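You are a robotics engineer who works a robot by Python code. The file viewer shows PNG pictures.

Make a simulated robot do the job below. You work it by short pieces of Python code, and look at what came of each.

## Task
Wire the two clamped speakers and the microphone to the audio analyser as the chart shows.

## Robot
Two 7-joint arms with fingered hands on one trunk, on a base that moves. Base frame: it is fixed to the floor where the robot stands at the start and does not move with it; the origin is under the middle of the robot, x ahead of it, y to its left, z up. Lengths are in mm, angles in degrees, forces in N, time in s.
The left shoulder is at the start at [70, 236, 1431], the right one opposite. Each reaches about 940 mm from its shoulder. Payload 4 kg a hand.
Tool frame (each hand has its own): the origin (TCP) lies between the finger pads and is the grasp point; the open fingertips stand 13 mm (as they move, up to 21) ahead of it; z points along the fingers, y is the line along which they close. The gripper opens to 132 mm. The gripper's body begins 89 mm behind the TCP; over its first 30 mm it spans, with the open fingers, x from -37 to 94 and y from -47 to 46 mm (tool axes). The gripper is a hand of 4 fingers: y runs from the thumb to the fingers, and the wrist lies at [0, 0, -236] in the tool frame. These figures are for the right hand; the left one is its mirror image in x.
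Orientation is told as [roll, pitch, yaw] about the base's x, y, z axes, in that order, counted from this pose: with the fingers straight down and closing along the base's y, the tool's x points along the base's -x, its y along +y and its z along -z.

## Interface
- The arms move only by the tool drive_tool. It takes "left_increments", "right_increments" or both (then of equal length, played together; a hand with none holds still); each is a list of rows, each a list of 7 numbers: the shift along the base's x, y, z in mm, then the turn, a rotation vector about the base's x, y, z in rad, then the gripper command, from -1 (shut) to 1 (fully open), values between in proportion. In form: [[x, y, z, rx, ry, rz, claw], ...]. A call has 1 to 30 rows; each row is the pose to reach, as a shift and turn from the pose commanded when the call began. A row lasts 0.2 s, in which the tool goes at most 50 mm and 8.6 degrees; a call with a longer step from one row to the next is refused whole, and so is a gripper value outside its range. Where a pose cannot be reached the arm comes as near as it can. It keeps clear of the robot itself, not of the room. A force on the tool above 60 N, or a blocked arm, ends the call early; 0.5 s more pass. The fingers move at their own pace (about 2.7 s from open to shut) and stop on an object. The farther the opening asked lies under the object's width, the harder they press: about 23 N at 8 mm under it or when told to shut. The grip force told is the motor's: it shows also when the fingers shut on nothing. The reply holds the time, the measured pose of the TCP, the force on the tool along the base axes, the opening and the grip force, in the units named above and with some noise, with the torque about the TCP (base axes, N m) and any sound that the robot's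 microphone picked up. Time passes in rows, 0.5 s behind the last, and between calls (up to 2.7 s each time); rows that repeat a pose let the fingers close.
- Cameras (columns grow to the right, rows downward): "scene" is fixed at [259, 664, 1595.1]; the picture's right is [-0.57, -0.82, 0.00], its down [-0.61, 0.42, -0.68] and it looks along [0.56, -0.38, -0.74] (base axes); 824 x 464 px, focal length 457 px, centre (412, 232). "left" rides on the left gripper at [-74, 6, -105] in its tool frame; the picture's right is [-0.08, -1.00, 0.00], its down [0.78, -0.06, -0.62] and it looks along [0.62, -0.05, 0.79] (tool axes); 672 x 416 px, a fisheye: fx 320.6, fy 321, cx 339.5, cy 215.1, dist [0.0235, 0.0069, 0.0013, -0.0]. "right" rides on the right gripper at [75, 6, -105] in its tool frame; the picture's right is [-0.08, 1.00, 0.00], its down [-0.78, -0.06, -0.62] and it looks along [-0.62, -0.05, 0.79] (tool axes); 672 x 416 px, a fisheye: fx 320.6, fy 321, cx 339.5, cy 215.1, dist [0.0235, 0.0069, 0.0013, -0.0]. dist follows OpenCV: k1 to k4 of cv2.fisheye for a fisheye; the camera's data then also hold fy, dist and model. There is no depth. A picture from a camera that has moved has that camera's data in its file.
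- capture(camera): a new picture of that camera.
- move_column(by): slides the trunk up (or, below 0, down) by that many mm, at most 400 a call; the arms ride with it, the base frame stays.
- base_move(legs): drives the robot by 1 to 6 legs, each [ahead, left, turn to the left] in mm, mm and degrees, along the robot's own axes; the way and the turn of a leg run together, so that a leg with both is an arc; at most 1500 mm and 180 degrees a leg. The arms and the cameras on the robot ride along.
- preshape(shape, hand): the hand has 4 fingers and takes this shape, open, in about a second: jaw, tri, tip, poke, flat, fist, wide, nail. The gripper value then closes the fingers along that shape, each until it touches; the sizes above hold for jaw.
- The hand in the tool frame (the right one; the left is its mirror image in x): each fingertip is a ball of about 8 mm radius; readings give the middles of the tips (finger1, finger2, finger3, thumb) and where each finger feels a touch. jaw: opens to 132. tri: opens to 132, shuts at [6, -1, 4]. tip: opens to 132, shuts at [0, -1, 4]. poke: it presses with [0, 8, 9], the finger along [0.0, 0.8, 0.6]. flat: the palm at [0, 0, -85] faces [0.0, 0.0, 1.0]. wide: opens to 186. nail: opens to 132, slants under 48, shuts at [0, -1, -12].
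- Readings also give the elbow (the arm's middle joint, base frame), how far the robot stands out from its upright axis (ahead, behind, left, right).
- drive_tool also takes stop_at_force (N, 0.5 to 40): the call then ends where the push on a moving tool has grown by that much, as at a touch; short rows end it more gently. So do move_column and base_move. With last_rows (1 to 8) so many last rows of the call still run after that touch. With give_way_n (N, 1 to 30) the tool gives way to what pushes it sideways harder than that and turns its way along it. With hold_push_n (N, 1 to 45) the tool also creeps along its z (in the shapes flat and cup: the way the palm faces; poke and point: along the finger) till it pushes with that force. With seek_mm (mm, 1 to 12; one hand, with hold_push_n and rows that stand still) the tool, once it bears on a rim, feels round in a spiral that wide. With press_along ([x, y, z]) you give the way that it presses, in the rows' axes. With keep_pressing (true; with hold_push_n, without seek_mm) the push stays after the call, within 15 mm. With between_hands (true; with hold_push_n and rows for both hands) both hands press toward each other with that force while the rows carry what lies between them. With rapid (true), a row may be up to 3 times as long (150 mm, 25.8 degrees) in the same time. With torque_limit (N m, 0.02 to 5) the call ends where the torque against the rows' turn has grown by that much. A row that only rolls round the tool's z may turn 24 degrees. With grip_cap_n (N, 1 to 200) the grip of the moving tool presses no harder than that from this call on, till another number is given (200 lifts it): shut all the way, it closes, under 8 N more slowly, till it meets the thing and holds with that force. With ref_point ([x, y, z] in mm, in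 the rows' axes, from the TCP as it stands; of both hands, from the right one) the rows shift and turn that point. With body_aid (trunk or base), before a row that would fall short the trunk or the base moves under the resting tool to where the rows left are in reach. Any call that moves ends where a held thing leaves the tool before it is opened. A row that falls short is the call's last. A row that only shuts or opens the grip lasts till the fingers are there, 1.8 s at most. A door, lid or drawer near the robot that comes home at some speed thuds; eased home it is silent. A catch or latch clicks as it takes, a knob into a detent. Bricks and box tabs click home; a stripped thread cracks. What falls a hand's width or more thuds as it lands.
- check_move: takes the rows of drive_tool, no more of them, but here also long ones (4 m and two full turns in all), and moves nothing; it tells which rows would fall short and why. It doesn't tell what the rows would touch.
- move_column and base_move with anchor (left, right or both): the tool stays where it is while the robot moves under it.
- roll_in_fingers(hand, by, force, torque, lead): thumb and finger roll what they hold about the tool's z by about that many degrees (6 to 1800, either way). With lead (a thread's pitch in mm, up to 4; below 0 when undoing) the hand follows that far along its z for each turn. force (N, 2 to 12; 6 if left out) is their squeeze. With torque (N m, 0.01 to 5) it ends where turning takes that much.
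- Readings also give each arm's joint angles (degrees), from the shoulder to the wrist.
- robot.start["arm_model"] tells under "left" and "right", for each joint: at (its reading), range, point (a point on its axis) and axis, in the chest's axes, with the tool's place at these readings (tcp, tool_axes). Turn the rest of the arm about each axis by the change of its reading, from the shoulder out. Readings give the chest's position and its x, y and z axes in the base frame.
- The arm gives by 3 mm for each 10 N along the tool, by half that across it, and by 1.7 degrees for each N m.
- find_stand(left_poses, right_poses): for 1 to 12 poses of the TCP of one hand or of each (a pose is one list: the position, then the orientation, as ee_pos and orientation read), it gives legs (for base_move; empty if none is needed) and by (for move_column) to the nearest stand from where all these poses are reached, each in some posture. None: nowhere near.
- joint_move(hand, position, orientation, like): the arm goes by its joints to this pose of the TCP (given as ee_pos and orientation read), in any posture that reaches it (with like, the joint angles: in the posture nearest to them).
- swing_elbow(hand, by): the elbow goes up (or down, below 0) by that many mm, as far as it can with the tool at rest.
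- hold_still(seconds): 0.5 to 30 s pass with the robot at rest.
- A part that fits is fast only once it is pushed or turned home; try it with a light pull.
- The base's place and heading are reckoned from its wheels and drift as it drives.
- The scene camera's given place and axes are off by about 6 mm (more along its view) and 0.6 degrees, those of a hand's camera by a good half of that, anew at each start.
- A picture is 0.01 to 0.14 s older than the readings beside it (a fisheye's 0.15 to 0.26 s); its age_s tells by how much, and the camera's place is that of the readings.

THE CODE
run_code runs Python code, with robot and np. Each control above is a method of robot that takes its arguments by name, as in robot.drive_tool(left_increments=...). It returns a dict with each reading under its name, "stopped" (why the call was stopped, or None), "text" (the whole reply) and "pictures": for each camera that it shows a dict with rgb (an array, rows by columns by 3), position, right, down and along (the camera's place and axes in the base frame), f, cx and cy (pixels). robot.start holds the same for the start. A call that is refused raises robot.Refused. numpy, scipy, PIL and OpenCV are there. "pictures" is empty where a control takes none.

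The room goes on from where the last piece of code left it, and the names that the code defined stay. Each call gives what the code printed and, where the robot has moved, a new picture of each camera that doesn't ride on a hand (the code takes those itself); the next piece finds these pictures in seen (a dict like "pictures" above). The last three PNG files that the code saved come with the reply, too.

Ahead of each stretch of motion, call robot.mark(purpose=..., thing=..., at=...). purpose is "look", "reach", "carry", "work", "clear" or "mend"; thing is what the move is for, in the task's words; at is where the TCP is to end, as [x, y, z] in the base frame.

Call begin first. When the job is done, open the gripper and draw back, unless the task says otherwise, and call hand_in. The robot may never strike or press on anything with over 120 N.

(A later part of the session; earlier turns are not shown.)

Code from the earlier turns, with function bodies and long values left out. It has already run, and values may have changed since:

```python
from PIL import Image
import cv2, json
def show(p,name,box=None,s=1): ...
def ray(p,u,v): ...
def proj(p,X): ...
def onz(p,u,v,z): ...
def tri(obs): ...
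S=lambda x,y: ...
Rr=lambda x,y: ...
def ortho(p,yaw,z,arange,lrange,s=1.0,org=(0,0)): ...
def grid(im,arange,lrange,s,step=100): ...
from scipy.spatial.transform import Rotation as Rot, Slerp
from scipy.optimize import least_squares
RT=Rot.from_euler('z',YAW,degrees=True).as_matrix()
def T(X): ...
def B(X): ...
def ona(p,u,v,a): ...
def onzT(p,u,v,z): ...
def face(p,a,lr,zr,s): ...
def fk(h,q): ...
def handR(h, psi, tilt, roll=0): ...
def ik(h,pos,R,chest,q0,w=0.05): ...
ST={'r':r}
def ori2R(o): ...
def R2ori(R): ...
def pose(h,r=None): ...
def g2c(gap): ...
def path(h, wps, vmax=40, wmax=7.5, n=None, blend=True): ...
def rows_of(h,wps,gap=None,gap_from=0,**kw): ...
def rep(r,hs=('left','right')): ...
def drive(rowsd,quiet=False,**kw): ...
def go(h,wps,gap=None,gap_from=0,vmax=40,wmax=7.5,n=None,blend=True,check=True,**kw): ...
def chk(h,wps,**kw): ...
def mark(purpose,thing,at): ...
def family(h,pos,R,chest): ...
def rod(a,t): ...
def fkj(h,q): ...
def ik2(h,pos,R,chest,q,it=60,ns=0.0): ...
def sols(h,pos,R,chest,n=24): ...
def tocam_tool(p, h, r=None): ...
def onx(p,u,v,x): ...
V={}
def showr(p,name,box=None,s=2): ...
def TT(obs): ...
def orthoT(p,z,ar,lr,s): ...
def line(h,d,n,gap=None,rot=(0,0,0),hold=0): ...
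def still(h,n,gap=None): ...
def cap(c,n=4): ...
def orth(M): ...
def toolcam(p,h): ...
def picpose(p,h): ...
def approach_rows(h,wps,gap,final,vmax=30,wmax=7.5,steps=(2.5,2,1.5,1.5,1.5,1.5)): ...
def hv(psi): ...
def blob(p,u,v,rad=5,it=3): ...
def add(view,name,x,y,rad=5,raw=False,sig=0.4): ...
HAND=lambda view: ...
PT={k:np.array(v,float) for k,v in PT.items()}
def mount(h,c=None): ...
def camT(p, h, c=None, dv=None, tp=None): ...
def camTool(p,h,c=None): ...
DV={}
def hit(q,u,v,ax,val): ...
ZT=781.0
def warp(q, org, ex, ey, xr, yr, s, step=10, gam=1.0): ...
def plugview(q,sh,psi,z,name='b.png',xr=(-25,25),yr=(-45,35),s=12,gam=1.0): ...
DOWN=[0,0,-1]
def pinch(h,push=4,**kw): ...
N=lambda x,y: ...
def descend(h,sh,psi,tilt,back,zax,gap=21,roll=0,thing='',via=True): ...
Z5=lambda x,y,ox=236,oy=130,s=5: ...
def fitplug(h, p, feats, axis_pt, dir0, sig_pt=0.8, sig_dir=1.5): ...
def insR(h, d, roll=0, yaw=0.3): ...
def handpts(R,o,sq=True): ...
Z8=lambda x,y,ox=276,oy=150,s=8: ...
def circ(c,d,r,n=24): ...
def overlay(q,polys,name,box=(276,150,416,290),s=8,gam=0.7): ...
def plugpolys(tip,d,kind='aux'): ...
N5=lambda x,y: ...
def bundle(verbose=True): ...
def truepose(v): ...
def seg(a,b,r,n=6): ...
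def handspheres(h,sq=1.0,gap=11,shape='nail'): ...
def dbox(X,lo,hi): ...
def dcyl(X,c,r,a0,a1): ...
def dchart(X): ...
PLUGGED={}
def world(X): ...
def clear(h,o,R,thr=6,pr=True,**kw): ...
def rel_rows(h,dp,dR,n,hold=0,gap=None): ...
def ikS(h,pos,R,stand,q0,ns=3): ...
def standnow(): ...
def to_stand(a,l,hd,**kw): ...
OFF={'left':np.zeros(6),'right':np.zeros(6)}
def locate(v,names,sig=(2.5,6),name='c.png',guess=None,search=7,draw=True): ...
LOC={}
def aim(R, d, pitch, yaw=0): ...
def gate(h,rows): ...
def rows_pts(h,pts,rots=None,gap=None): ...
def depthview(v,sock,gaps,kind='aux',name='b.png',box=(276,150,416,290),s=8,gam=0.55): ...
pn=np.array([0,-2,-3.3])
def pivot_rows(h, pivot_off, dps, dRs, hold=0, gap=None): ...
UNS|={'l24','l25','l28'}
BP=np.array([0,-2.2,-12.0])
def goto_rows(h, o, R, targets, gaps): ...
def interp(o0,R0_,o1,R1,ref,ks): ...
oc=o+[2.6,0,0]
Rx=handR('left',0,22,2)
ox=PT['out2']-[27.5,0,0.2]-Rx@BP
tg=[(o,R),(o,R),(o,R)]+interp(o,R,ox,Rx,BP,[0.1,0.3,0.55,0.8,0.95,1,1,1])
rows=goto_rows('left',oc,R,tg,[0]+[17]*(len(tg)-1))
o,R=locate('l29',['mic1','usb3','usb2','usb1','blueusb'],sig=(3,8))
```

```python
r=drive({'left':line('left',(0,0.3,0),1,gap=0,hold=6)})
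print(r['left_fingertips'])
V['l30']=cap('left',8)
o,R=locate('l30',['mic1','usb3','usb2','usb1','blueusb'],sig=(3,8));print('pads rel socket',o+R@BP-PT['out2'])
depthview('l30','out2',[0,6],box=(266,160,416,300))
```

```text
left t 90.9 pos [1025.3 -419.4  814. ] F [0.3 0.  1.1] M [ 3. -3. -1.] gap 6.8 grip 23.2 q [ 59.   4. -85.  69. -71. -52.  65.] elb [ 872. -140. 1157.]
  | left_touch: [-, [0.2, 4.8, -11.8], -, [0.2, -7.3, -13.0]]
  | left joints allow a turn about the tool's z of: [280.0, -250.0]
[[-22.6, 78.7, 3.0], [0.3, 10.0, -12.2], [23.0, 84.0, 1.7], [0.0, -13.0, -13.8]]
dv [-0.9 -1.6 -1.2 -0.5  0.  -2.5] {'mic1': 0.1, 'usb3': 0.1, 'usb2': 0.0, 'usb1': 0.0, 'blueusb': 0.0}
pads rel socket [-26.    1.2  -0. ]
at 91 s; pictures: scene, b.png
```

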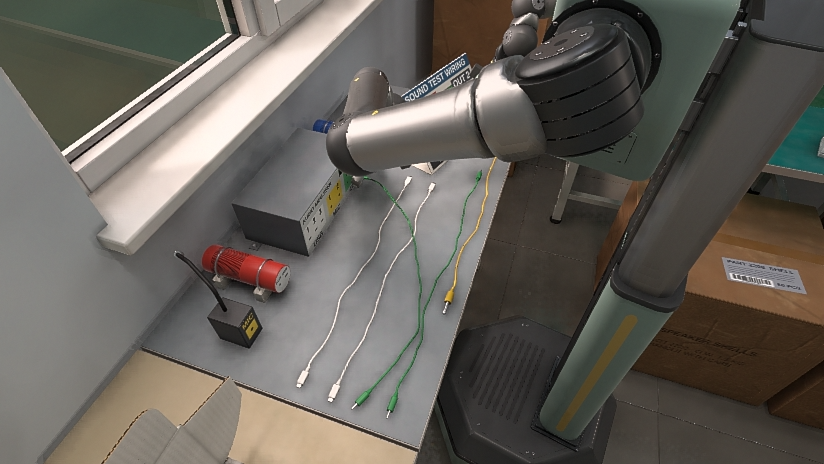

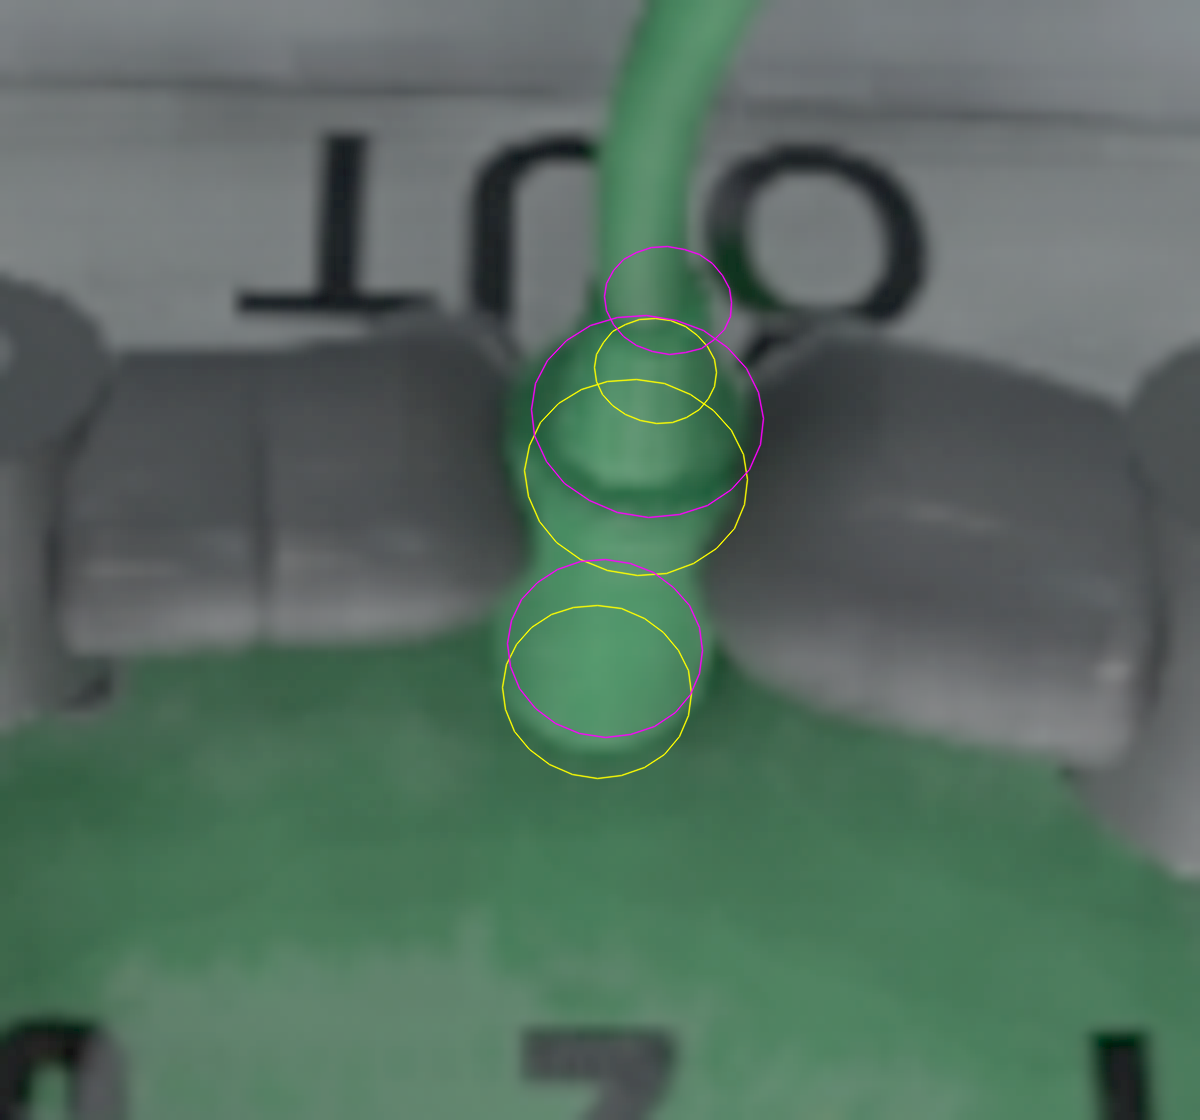

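```python
ss=np.arange(1,13)*1.2
p0=pose('left')[0]
r=drive({'left':rows_pts('left',[(s,0.5*min(1,s/2)+0.07*s,0.02*s) for s in ss])},stop_at_force=20)
print('moved',pose('left')[0]-p0)
V['l31']=cap('left',8)
o,R=locate('l31',['mic1','usb3','usb2','usb1','blueusb'],sig=(3,8));print('pads rel socket',o+R@BP-PT['out2'])
depthview('l31','out2',[0,6],box=(266,160,416,300))
```

```text
left t 93.6 pos [1032.3 -418.7  813.7] F [-12.7   1.4   0.7] M [ -2. -15.   2.] gap 7.8 grip 22.9 q [ 59.   4. -85.  67. -69. -50.  62.] elb [ 873. -141. 1161.]
  | left_touch: [-, [-0.4, 6.0, -12.8], -, [-0.1, -6.2, -12.9]]
  | left joints allow a turn about the tool's z of: [270.0, -250.0]
  | heard: snap
moved [ 7.   0.7 -0.3]
dv [-1.5 -2.  -0.  -0.7 -0.2 -1.5] {'mic1': 0.0, 'usb3': 0.0, 'usb2': 0.0, 'usb1': 0.0, 'blueusb': 0.0}
pads rel socket [-19.1   1.3  -0.6]
at 94 s; pictures: scene, b.png
```

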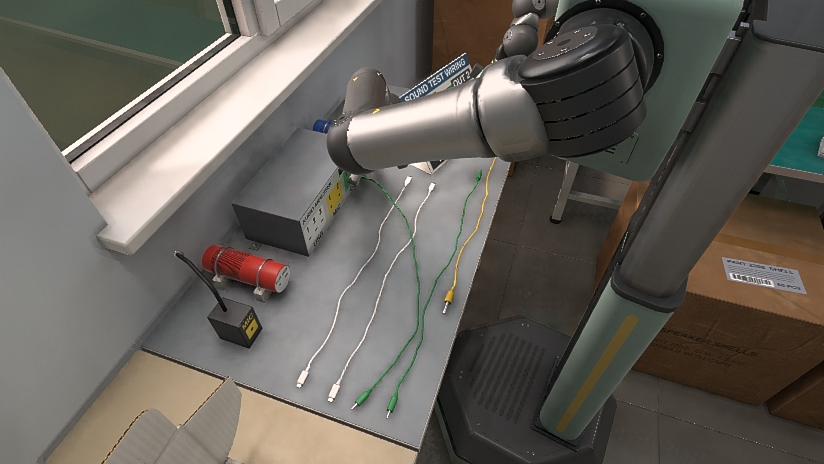

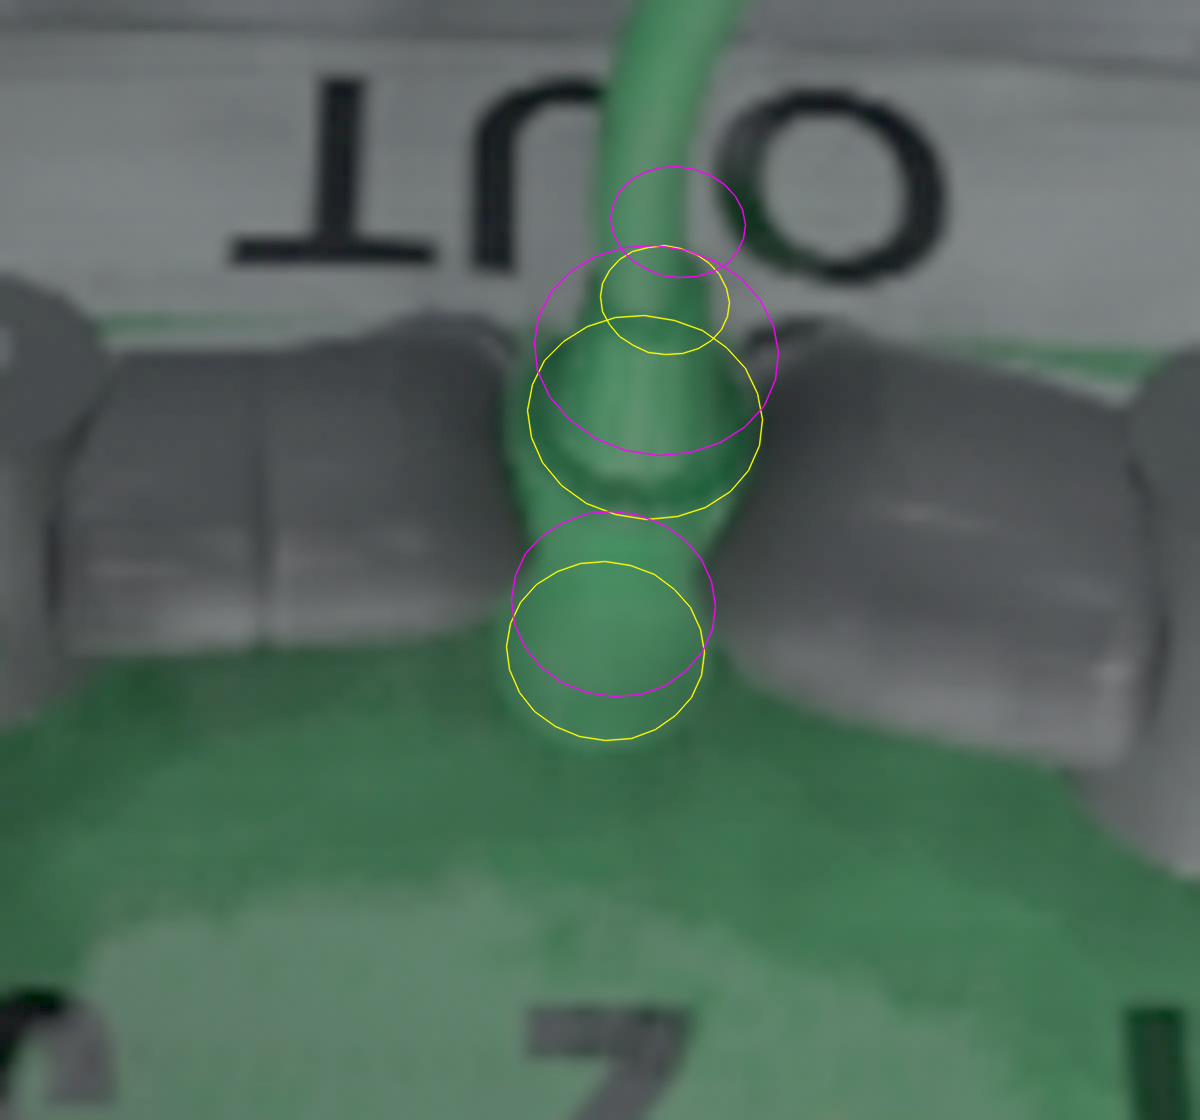

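```python
p0=pose('left')[0]
r=drive({'left':rows_pts('left',[(-3,-0.25,0),(-6,-0.5,0),(-8,-0.7,0),(-9.2,-0.8,0),(-9.2,-0.8,0),(-9.2,-0.8,0),(-9.2,-0.8,0)])})
print('moved',pose('left')[0]-p0)
V['l32']=cap('left',8)
o,R=locate('l32',['mic1','usb3','usb2','usb1','blueusb'],sig=(3,8));print('pads rel socket',o+R@BP-PT['out2'])
depthview('l32','out2',[0,3],box=(266,160,416,300),s=6)
```

```text
left t 95.1 pos [1030.8 -419.3  812.9] F [ 3.5 -0.6  1. ] M [ 1.  4. -4.] gap 6.5 grip 23.0 q [ 59.   4. -85.  68. -70. -51.  64.] elb [ 871. -140. 1161.]
  | left_touch: [-, [0.0, 4.8, -12.2], -, [-0.5, -7.0, -13.0]]
  | left joints allow a turn about the tool's z of: [280.0, -250.0]
moved [-1.5 -0.7 -0.8]
dv [-0.9 -2.2 -1.1  0.3 -0.  -2.4] {'mic1': 0.0, 'usb3': 0.0, 'usb2': 0.0, 'usb1': 0.1, 'blueusb': 0.0}
pads rel socket [-20.2   1.6  -0.2]
at 95 s; pictures: scene, b.png
```

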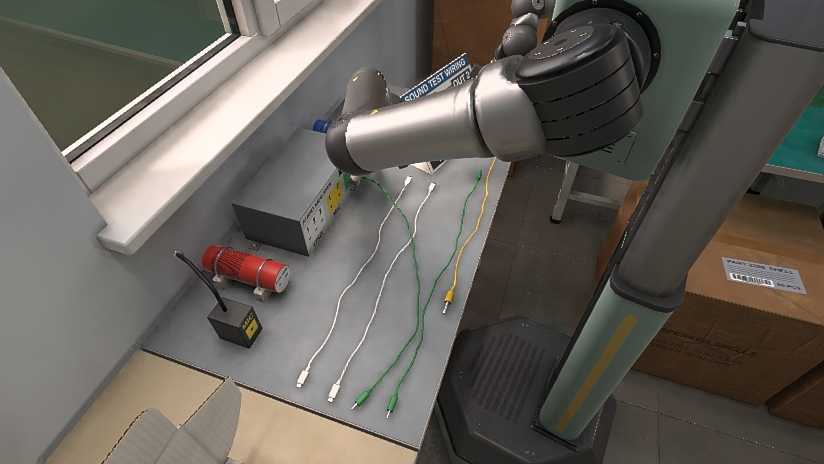

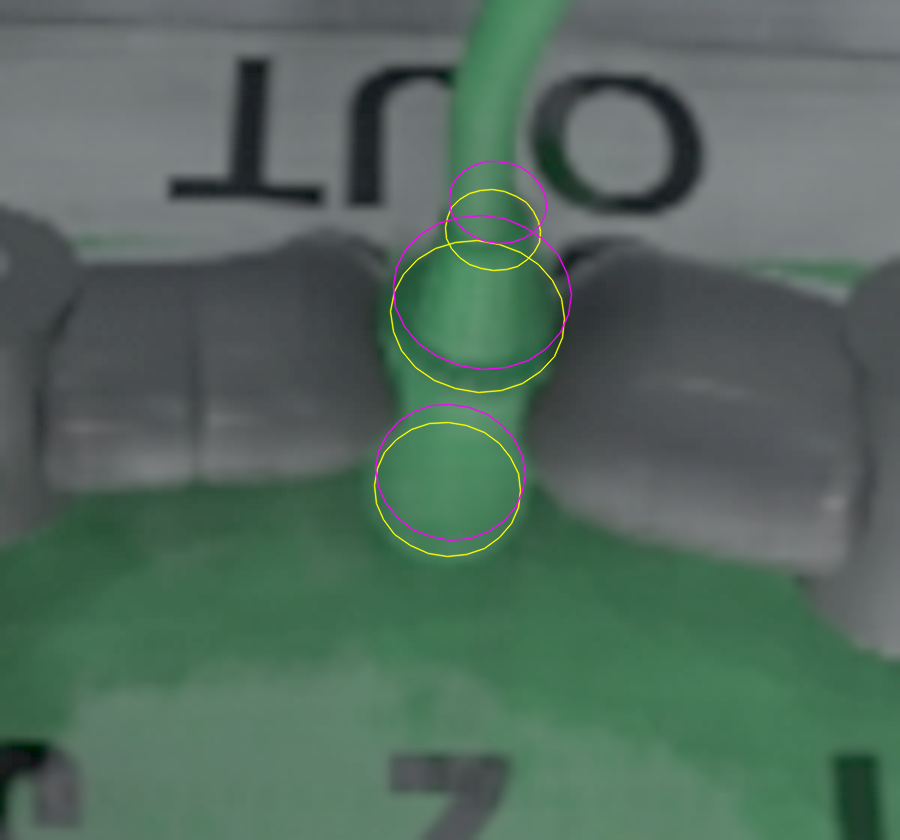

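```python
PLUGGED['out2']=(5.5,26);BP=np.array([0,-1.2,-12.0]);NP=np.array([0,-2.0,-8.0])
OFF['left']=np.array([-0.8,-1.8,-0.5,0,0,-3.0]);OFF['right']=np.array([-0.8,-1.8,0,0,0,0.])
def rd(h,X): return np.array(X,float)-OFF[h][:3]     # true table coords -> reading coords
q=camT(V['l12'],'left',dv=DV['l12'])
for nm,a,b in (('W2L',(1152,366),(1110,428)),('W1L',(940,300),(906,383))):
    s_,r_=hit(q,*Rr(*a),2,ZT+6.5),hit(q,*Rr(*b),2,ZT+6.5);print(nm,s_,r_,np.degrees(np.arctan2(*(s_-r_)[[1,0]])))
sh=hit(q,*Rr(1152,366),2,ZT+6.5)[:2];psi=90
def hoverpose(h,sh,psi,tilt,roll,back=17,up=32):
    R=handR(h,psi,tilt,roll);return rd(h,np.array([sh[0],sh[1],ZT+5+up])-(back+6)*hv(psi)-R@NP),R
hp,hR=hoverpose('left',sh,psi,8,-2.5)
mark('clear','green plug in OUT 2',pose('left')[0]+[-25,0,50])
r=drive({'left':rows_pts('left',[(1.6,0,0)]*2,gap=22)},quiet=True)
p,R=pose('left')
w=[(p+[-6,0,28],R),(p+[-55,60,75],handR('left',8,18)),((930,-60,880),handR('left',62,10)),(hp+[0,-15,14],hR),(hp,hR)]
rows=rows_of('left',w,vmax=42);rows+=[rows[-1]]*2;gate('left',rows);print(len(rows))
mark('reach','white plug for RED USB',hp+[0,6,-32])
r=drive({'left':rows})
V['l33']=cap('left',6);show(V['l33'],'a.png',None,2)
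q=camT(V['l33'],'left',dv=OFF['left']);plugview(q,sh,psi,ZT+6.5)
```

```text
W2L [914.5 107.1 787.5] [914.8  84.9 787.5] 90.877374765763
W1L [850.4 112.2 787.5] [850.9  88.7 787.5] 91.20586073643636
19
left t 100.8 pos [915.9  86.4 811.1] F [-0.5 -0.1  0. ] M [0. 2. 0.] gap 22.0 grip 0.0 q [  78.   73. -118.  107.  -56.  -22.  131.] elb [ 754.  218. 1298.]
  | left joints allow a turn about the tool's z of: [310.0, -40.0]
at 101 s; pictures: scene, a.png, b.png
```

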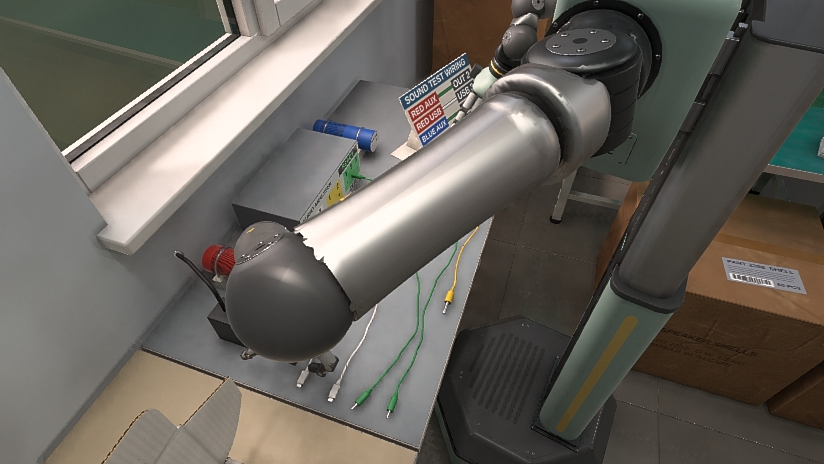

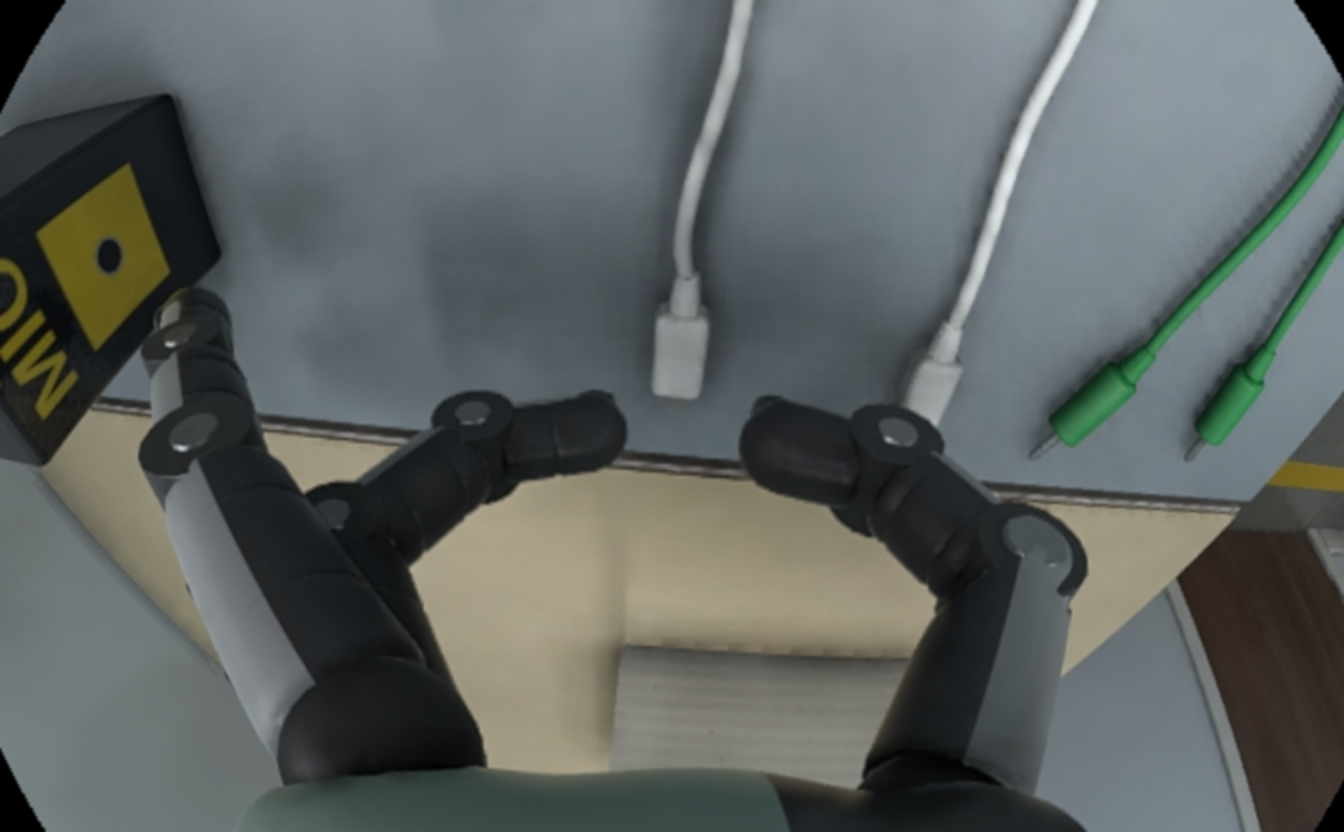

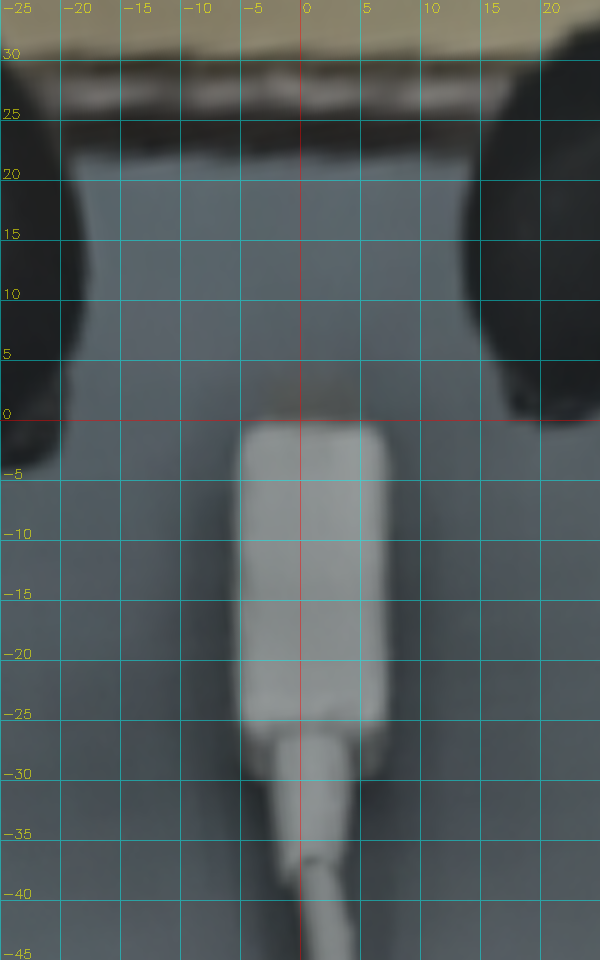

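```python
def descend(h,sh,psi,tilt,back,gap=21,roll=0,thing='',via=True,dz=0):
    R=handR(h,psi,tilt,roll);gp=rd(h,[sh[0],sh[1],ZT+5])-back*hv(psi);tgt=gp-R@NP
    low=min((R@np.array(c))[2]-r_ for c,r_ in [((0,-22,-13.3),9.6),((0,17,-11.7),8.2),((6,-19,-4.5),0),((-6,-19,-4.5),0)]);tgt[2]=ZT-low+dz
    mark('reach',thing,tgt)
    rows=approach_rows(h,([(tgt+[0,0,15],R)] if via else [])+[(tgt+[0,0,4.5],R)],gap,(0,0,-1),vmax=12,steps=(2,1.5,1.5,1.5,1.5,1.5));gate(h,rows)
    print('expected',tgt)
    return drive({h:rows},stop_at_force=2.5)
sh=sh+1.0*hv(psi-90)[:2]
r=descend('left',sh,90,8,16,gap=22,roll=-2.3,thing='white plug for RED USB')
V['l34']=cap('left');show(V['l34'],'a.png',(236,130,436,310),5)
r=drive({'left':still('left',8,gap=4)},hold_push_n=4,press_along=DOWN,grip_cap_n=200);print(r['left_fingertips'])
V['l35']=cap('left');show(V['l35'],'b.png',(236,130,436,310),5)
```

```text
expected [918.6  94.  778.3]
STOPPED stopped in row 11 (left hand): the force on the tool changed by as much as was asked; the commanded pose now lies on the row's line, as far along as the tool got
left t 103.8 pos [921.   94.7 777.7] F [-0.4  0.1 -0.1] M [-3. -2. -1.] gap 22.6 grip 0.0 q [  73.   70. -118.  100.  -51.  -20.  128.] elb [ 768.  206. 1280.]
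  | left joints allow a turn about the tool's z of: [300.0, -40.0]
  | stopped in row 11 (left hand): the force on the tool changed by as much as was asked; the commanded pose now lies on the row's line, as far along as the tool got
left t 106.8 pos [922.5  94.5 780.3] F [ 2.1 -0.5  4.1] M [  2. -43.   0.] gap 7.4 grip 10.1 q [  73.   70. -118.  101.  -50.  -22.  128.] elb [ 762.  208. 1283.]
  | left_touch: [[-23.8, 93.6, 0.7], [0.0, 4.5, -10.9], [21.5, 84.5, 6.6], [-0.6, -7.9, -12.5]]
  | left joints allow a turn about the tool's z of: [300.0, -40.0]
[[-23.4, 95.6, -4.8], [0.0, 11.1, -10.8], [22.9, 85.0, 1.0], [0.2, -14.5, -12.9]]
at 107 s; pictures: scene, a.png, b.png
```

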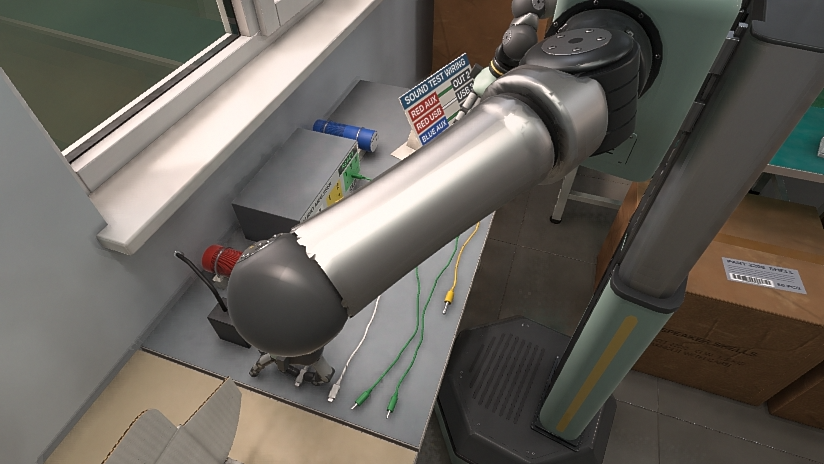

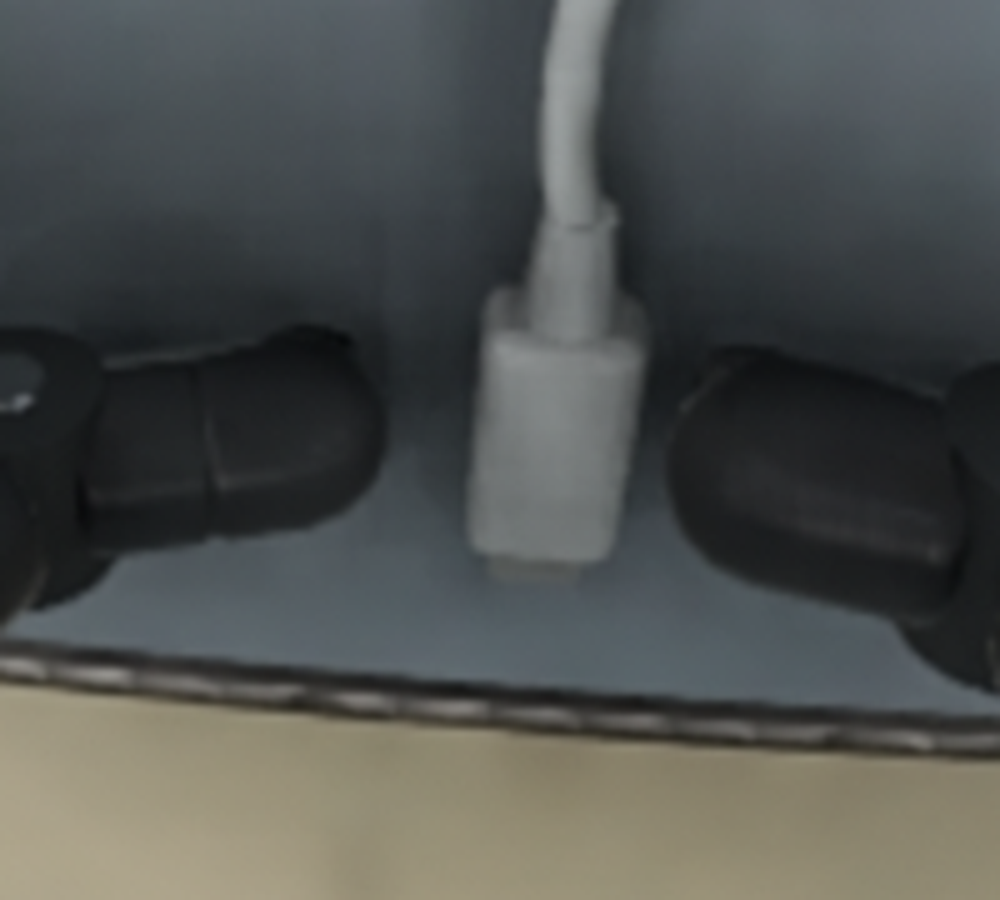

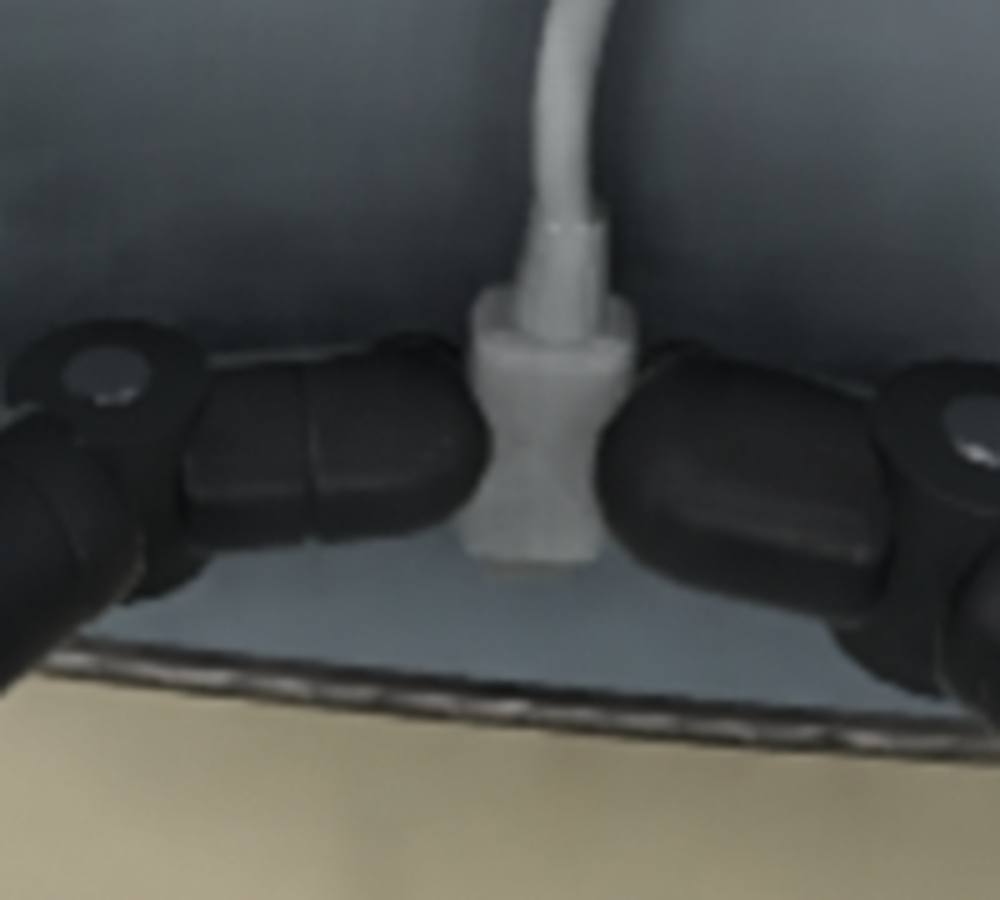

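```python
def usbpts(o,Rm,W,Tk,L,Ls):
    # o: middle of the shoulder face; Rm columns: forward, image-right side, up
    f=lambda x,y,z:o+Rm@np.array([x,y,z])
    return {'tRL':f(-L,-W/2,Tk/2),'tRR':f(-L,W/2,Tk/2),'tFL':f(0,-W/2,Tk/2),'tFR':f(0,W/2,Tk/2),'bRL':f(-L,-W/2,-Tk/2),'bRR':f(-L,W/2,-Tk/2),'sL':f(Ls,-4.15,1.2),'sR':f(Ls,4.15,1.2),'sh':f(Ls,0,1.2),'rel':f(-L-9,0,0)}
USB=dict(W=12.6,Tk=7.0,L=25.0,Ls=7.0)
def fitusb(h,p,obs,Rm0,free=False,sig_ang=(3,3,3),sig_z=0.7,ztop=-11.5):
    q=camTool(p,h)
    def un(x):
        d=dict(USB)
        if free: d=dict(W=x[6],Tk=x[7],L=x[8],Ls=x[9])
        return x[:3],Rm0@Rot.from_rotvec(x[3:6]).as_matrix(),d
    def f(x):
        o,Rm,d=un(x);P_=usbpts(o,Rm,**d)
        res=[(proj(q,P_[k])-uv)/0.6 for k,uv in obs.items()]
        top=o+Rm@[0,0,d['Tk']/2];top=top-Rm[:,0]*top[0]/Rm[0,0]
        return np.r_[np.concatenate(res),np.degrees(x[3:6])/sig_ang,(top[2]-ztop)/sig_z]
    x0=np.r_[np.array([0,-2,-8])+15*Rm0[:,0],0,0,0,[12.6,7,25,7] if free else []]
    s=least_squares(f,x0);o,Rm,d=un(s.x)
    print('shoulder',o,'roll/pitch/yaw dev',np.degrees(s.x[3:6]),{k:round(v,1) for k,v in d.items()},'res',s.fun);return o,Rm,d
def usbR0(h,psi,Rpick):
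    f=hv(psi);return Rpick.T@np.stack([f,[-f[1],f[0],0],[0,0,1]],1)
def usbpolys(o,Rm,col=(255,255,0)):
    d=USB;W,Tk,L,Ls=d['W'],d['Tk'],d['L'],d['Ls'];g=lambda P_:o+np.array(P_)@Rm.T
    def dens(P_): return np.vstack([np.linspace(a,b,4) for a,b in zip(P_[:-1],P_[1:])])
    return [(dens(g([(0,-W/2,Tk/2),(0,W/2,Tk/2),(-L,W/2,Tk/2),(-L,-W/2,Tk/2),(0,-W/2,Tk/2)])),col),(dens(g([(-L,W/2,Tk/2),(-L,W/2,-Tk/2),(-L,-W/2,-Tk/2),(-L,-W/2,Tk/2)])),col),(dens(g([(0,-4.15,1.2),(Ls,-4.15,1.2),(Ls,4.15,1.2),(0,4.15,1.2)])),col)]
Rm0=usbR0('left',90,picpose(V['l34'],'left')[1])
ob={'tRL':Z5(486,340),'tRR':Z5(648,348),'tFL':Z5(467,556),'tFR':Z5(613,563),'bRL':Z5(489,284),'bRR':Z5(647,294),'sL':Z5(489,579),'sR':Z5(578,583)}
uo,uR,d=fitusb('left',V['l34'],ob,Rm0,True,(0.3,0.3,3))
o,R=picpose(V['l34'],'left');print('plug bottom z',(o+R@uo)[2]-d['Tk']/2)
USB.update(d)
overlay(camTool(V['l34'],'left'),usbpolys(uo,uR),'b.png',gam=0.6)
def usbhand(uR,yaw=0,pitch=0,roll=0): return Rot.from_euler('xyz',[roll,-pitch,yaw],degrees=True).as_matrix()@uR.T
Ri=usbhand(uR);pre=rd('left',PT['redusb']-[USB['Ls']+16,0,0])-Ri@uo
clear('left',PT['redusb']-Ri@uo,Ri,gap=12);clear('left',PT['redusb']-Ri@uo,Ri,gap=12,sq=0)
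p,R=pose('left')
w=[(p+[0,0,10],R),(p+[0,-8,32],R),((965,-20,822),handR('left',35,8)),(pre+[-14,3,0],usbhand(uR,4)),(pre,Ri)]
rows=rows_of('left',w,vmax=26,wmax=7);rows+=[rows[-1]]*2;gate('left',rows);print(len(rows),pre)
```

```text
shoulder [14.1 -1.8 -6.2] roll/pitch/yaw dev [-0.1 -0.   0.4] {'W': np.float64(12.3), 'Tk': np.float64(6.3), 'L': np.float64(25.2), 'Ls': np.float64(5.5)} res [-0.6 -0.8  0.1  0.9  0.4 -0.7 -0.8  0.6 -0.1 -0.5 -0.   0.4 -0.1 -0.4  1.2  0.6 -0.5 -0.   0.1  0.2]
plug bottom z 782.3737159015554
   clear: [(0.8, 'spNdist', 'ana'), (4.4, 'thumb', 'red')]
   clear: [(-15.6, 'spNdist', 'ana'), (4.4, 'thumb', 'red')]
19 [1010.7  -83.3  815.1]
at 107 s; pictures: scene, b.png
```

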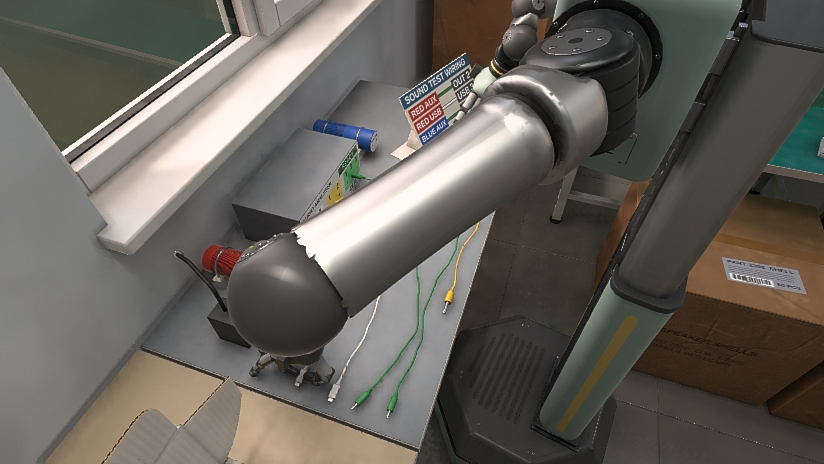

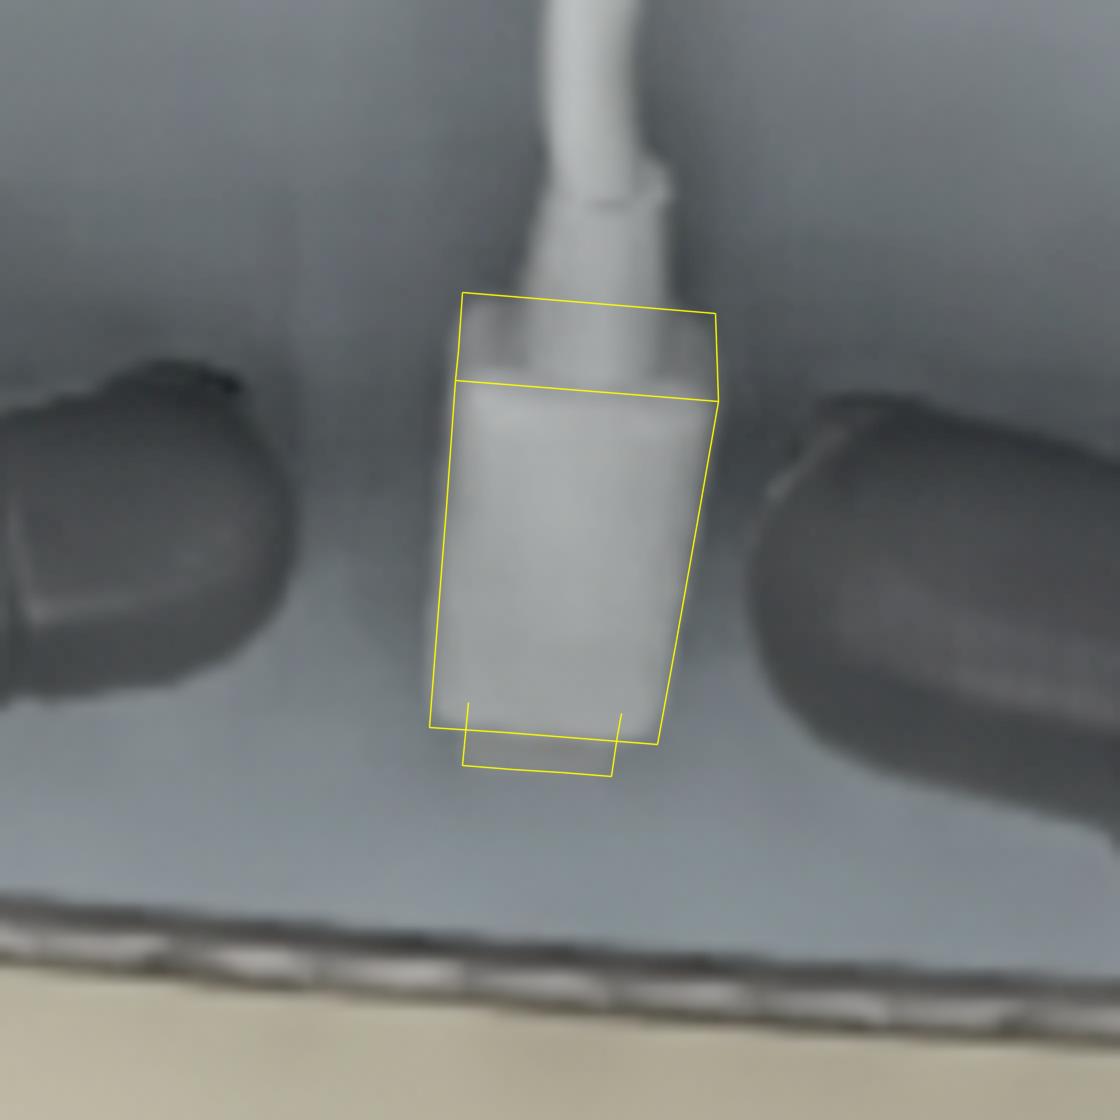

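```python
USB.update(W=12.5,Tk=6.5,L=25.6,Ls=6.5)
mark('carry','white plug for RED USB',pre)
r=drive({'left':rows});print(r['left_fingertips'])
V['l36']=cap('left',8);show(V['l36'],'a.png',None,2)
overlay(camTool(V['l36'],'left'),usbpolys(uo,uR),'b.png',gam=0.6)
```

```text
left t 110.6 pos [1008.9  -83.5  810.7] F [-0.7 -0.2 -0.5] M [ 1. -1.  1.] gap 7.4 grip 10.3 q [  82.   50. -120.   99.  -49.  -17.   55.] elb [ 856.  126. 1293.]
  | left_touch: [-, [-0.2, 5.9, -9.6], -, [-0.2, -7.9, -12.4]]
  | left joints allow a turn about the tool's z of: [230.0, -120.0]
[[-23.2, 79.9, 4.1], [0.0, 11.1, -10.8], [23.6, 79.0, 4.1], [0.2, -14.5, -12.9]]
at 111 s; pictures: scene, a.png, b.png
```

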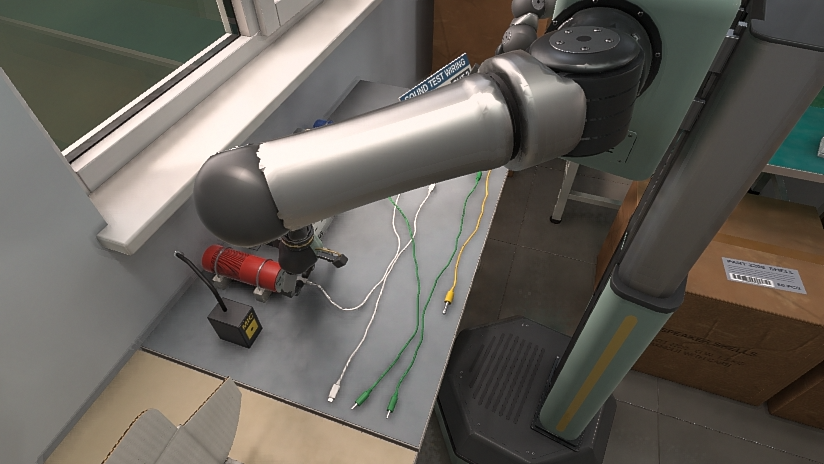

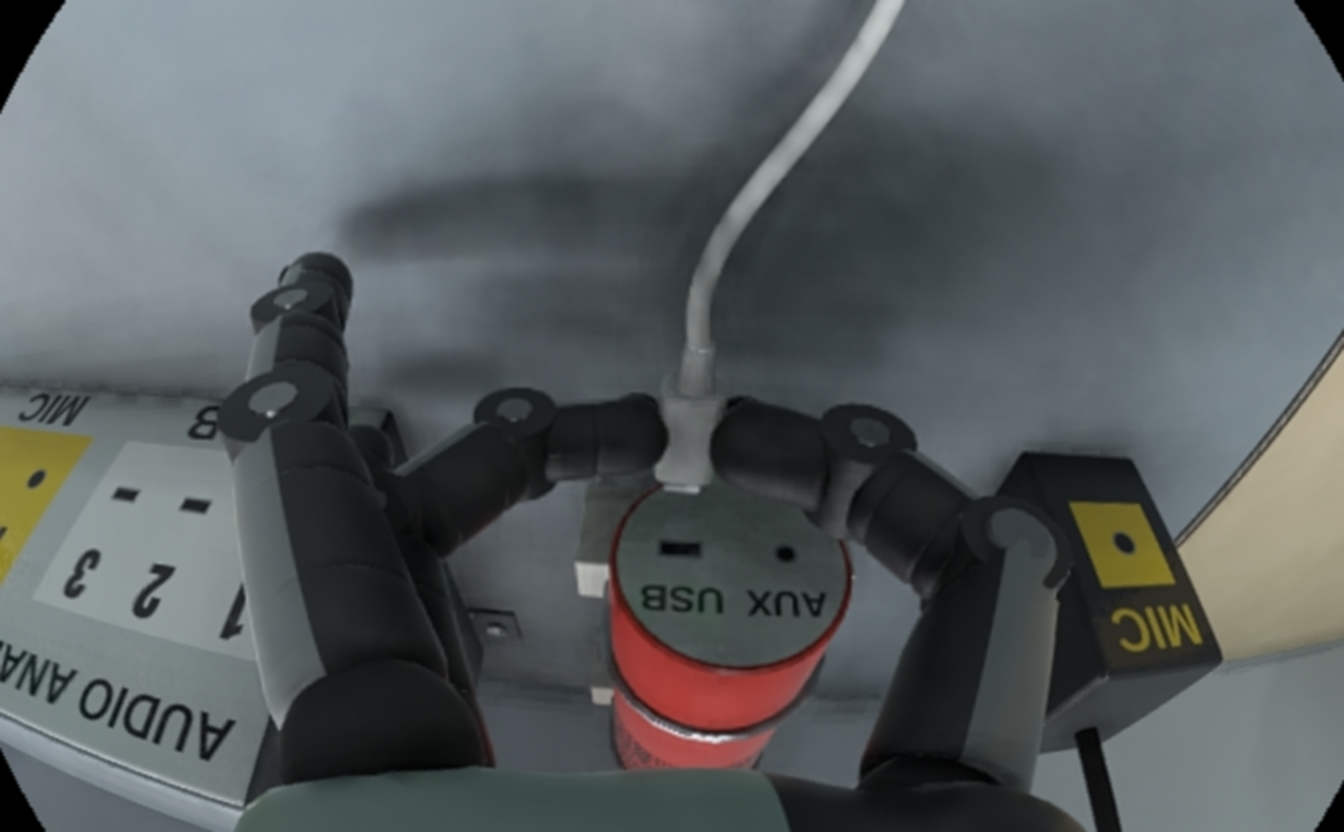

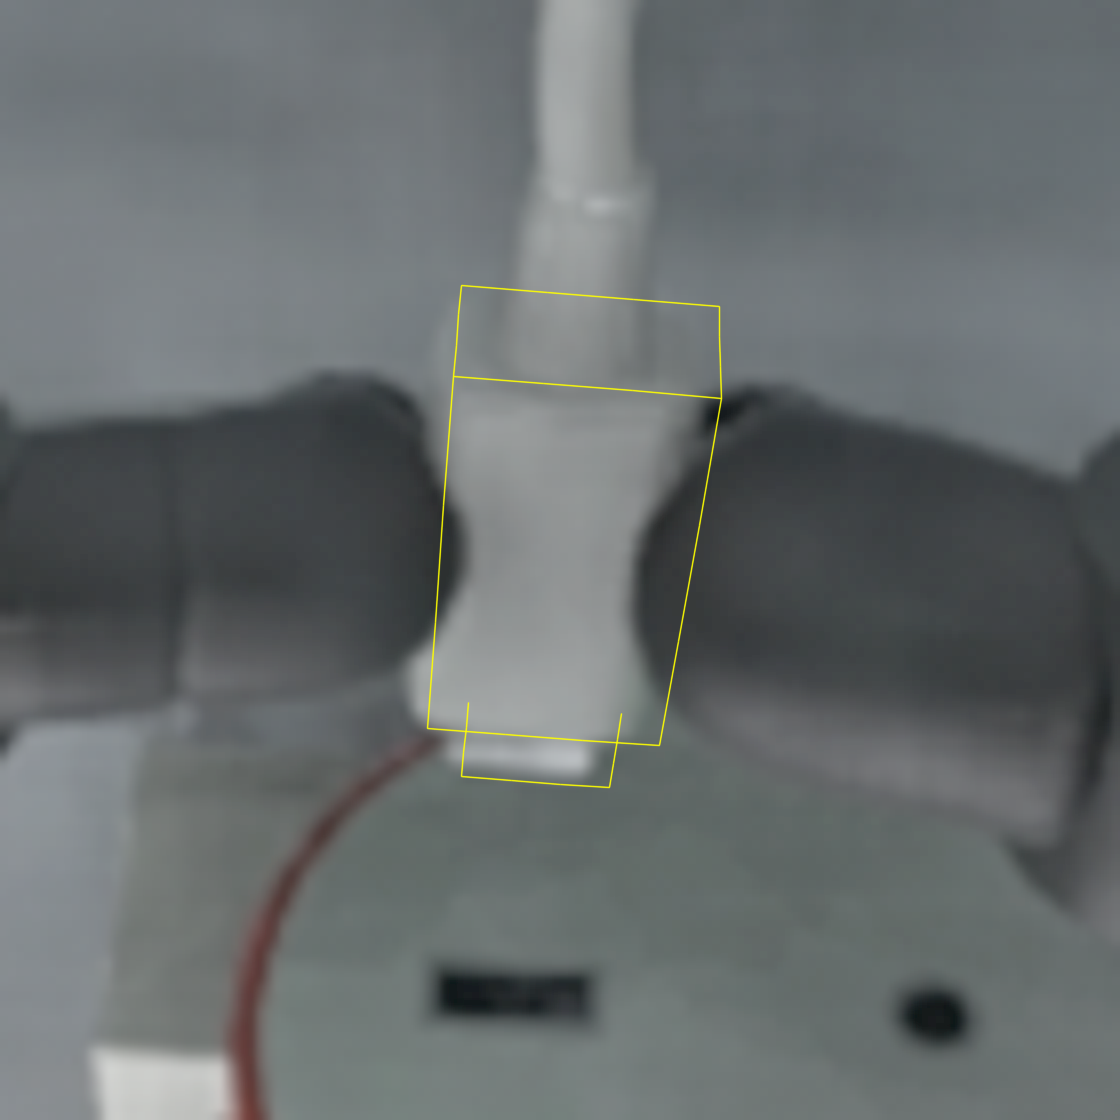

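```python
def overlay(q,polys,name,box=(276,150,416,290),s=8,gam=0.7,stretch=None):
    im=Image.fromarray(q['rgb']).crop(box);im=np.array(im.resize((im.width*s,im.height*s),Image.BICUBIC))
    if stretch: 
        lo,hi=np.percentile(im,stretch);im=np.clip((im-lo)/(hi-lo)*255,0,255)
    im=np.ascontiguousarray((255*(im/255.)**gam).astype(np.uint8))
    for P_,col in polys:
        uv=(proj(q,P_)-box[:2]+0.5)*s-0.5
        cv2.polylines(im,[np.round(uv).astype(np.int32)],False,col,1,cv2.LINE_AA)
    Image.fromarray(im).save(name)
ob={'tRL':Z8(436,384),'tRR':Z8(702,402),'tFL':Z8(408,728),'tFR':Z8(642,745),'sL':Z8(445,768),'sR':Z8(593,779)}
uo,uR,_=fitusb('left',V['l36'],ob,uR,False,(2,1.5,2),ztop=-10.5)
V['l36b']=cap('left',24)
overlay(camTool(V['l36b'],'left'),usbpolys(uo,uR),'b.png',box=(306,170,386,270),s=12,gam=1,stretch=(15,99.5))
o,R=locate('l36',['redusb','redaux','usb2','usb3','mic','mic1'],sig=(3,8),search=9)
print('socket-tip',PT['redusb']-(o+R@(uo+USB['Ls']*uR[:,0])),'rpy',Rot.from_matrix(R@uR).as_euler('xyz',degrees=True))
```

```text
shoulder [15.  -0.9 -5. ] roll/pitch/yaw dev [-0.4  0.9 -0.2] {'W': 12.5, 'Tk': 6.5, 'L': 25.6, 'Ls': 6.5} res [-0.  -0.2 -0.1  0.3  0.7 -0.6 -0.2 -0.7  0.1  0.7 -0.3  0.6 -0.2  0.6 -0.1 -0.2]
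dv [ 1.5 -2.6  0.8  3.2 -0.   6.4] {'redusb': 0.1, 'redaux': 0.3, 'usb2': 1.0, 'usb3': 0.1, 'mic': 0.3, 'mic1': 0.9}
socket-tip [15.3  0.7  5.7] rpy [ 0.7  1.1 -0. ]
at 111 s; pictures: b.png
```

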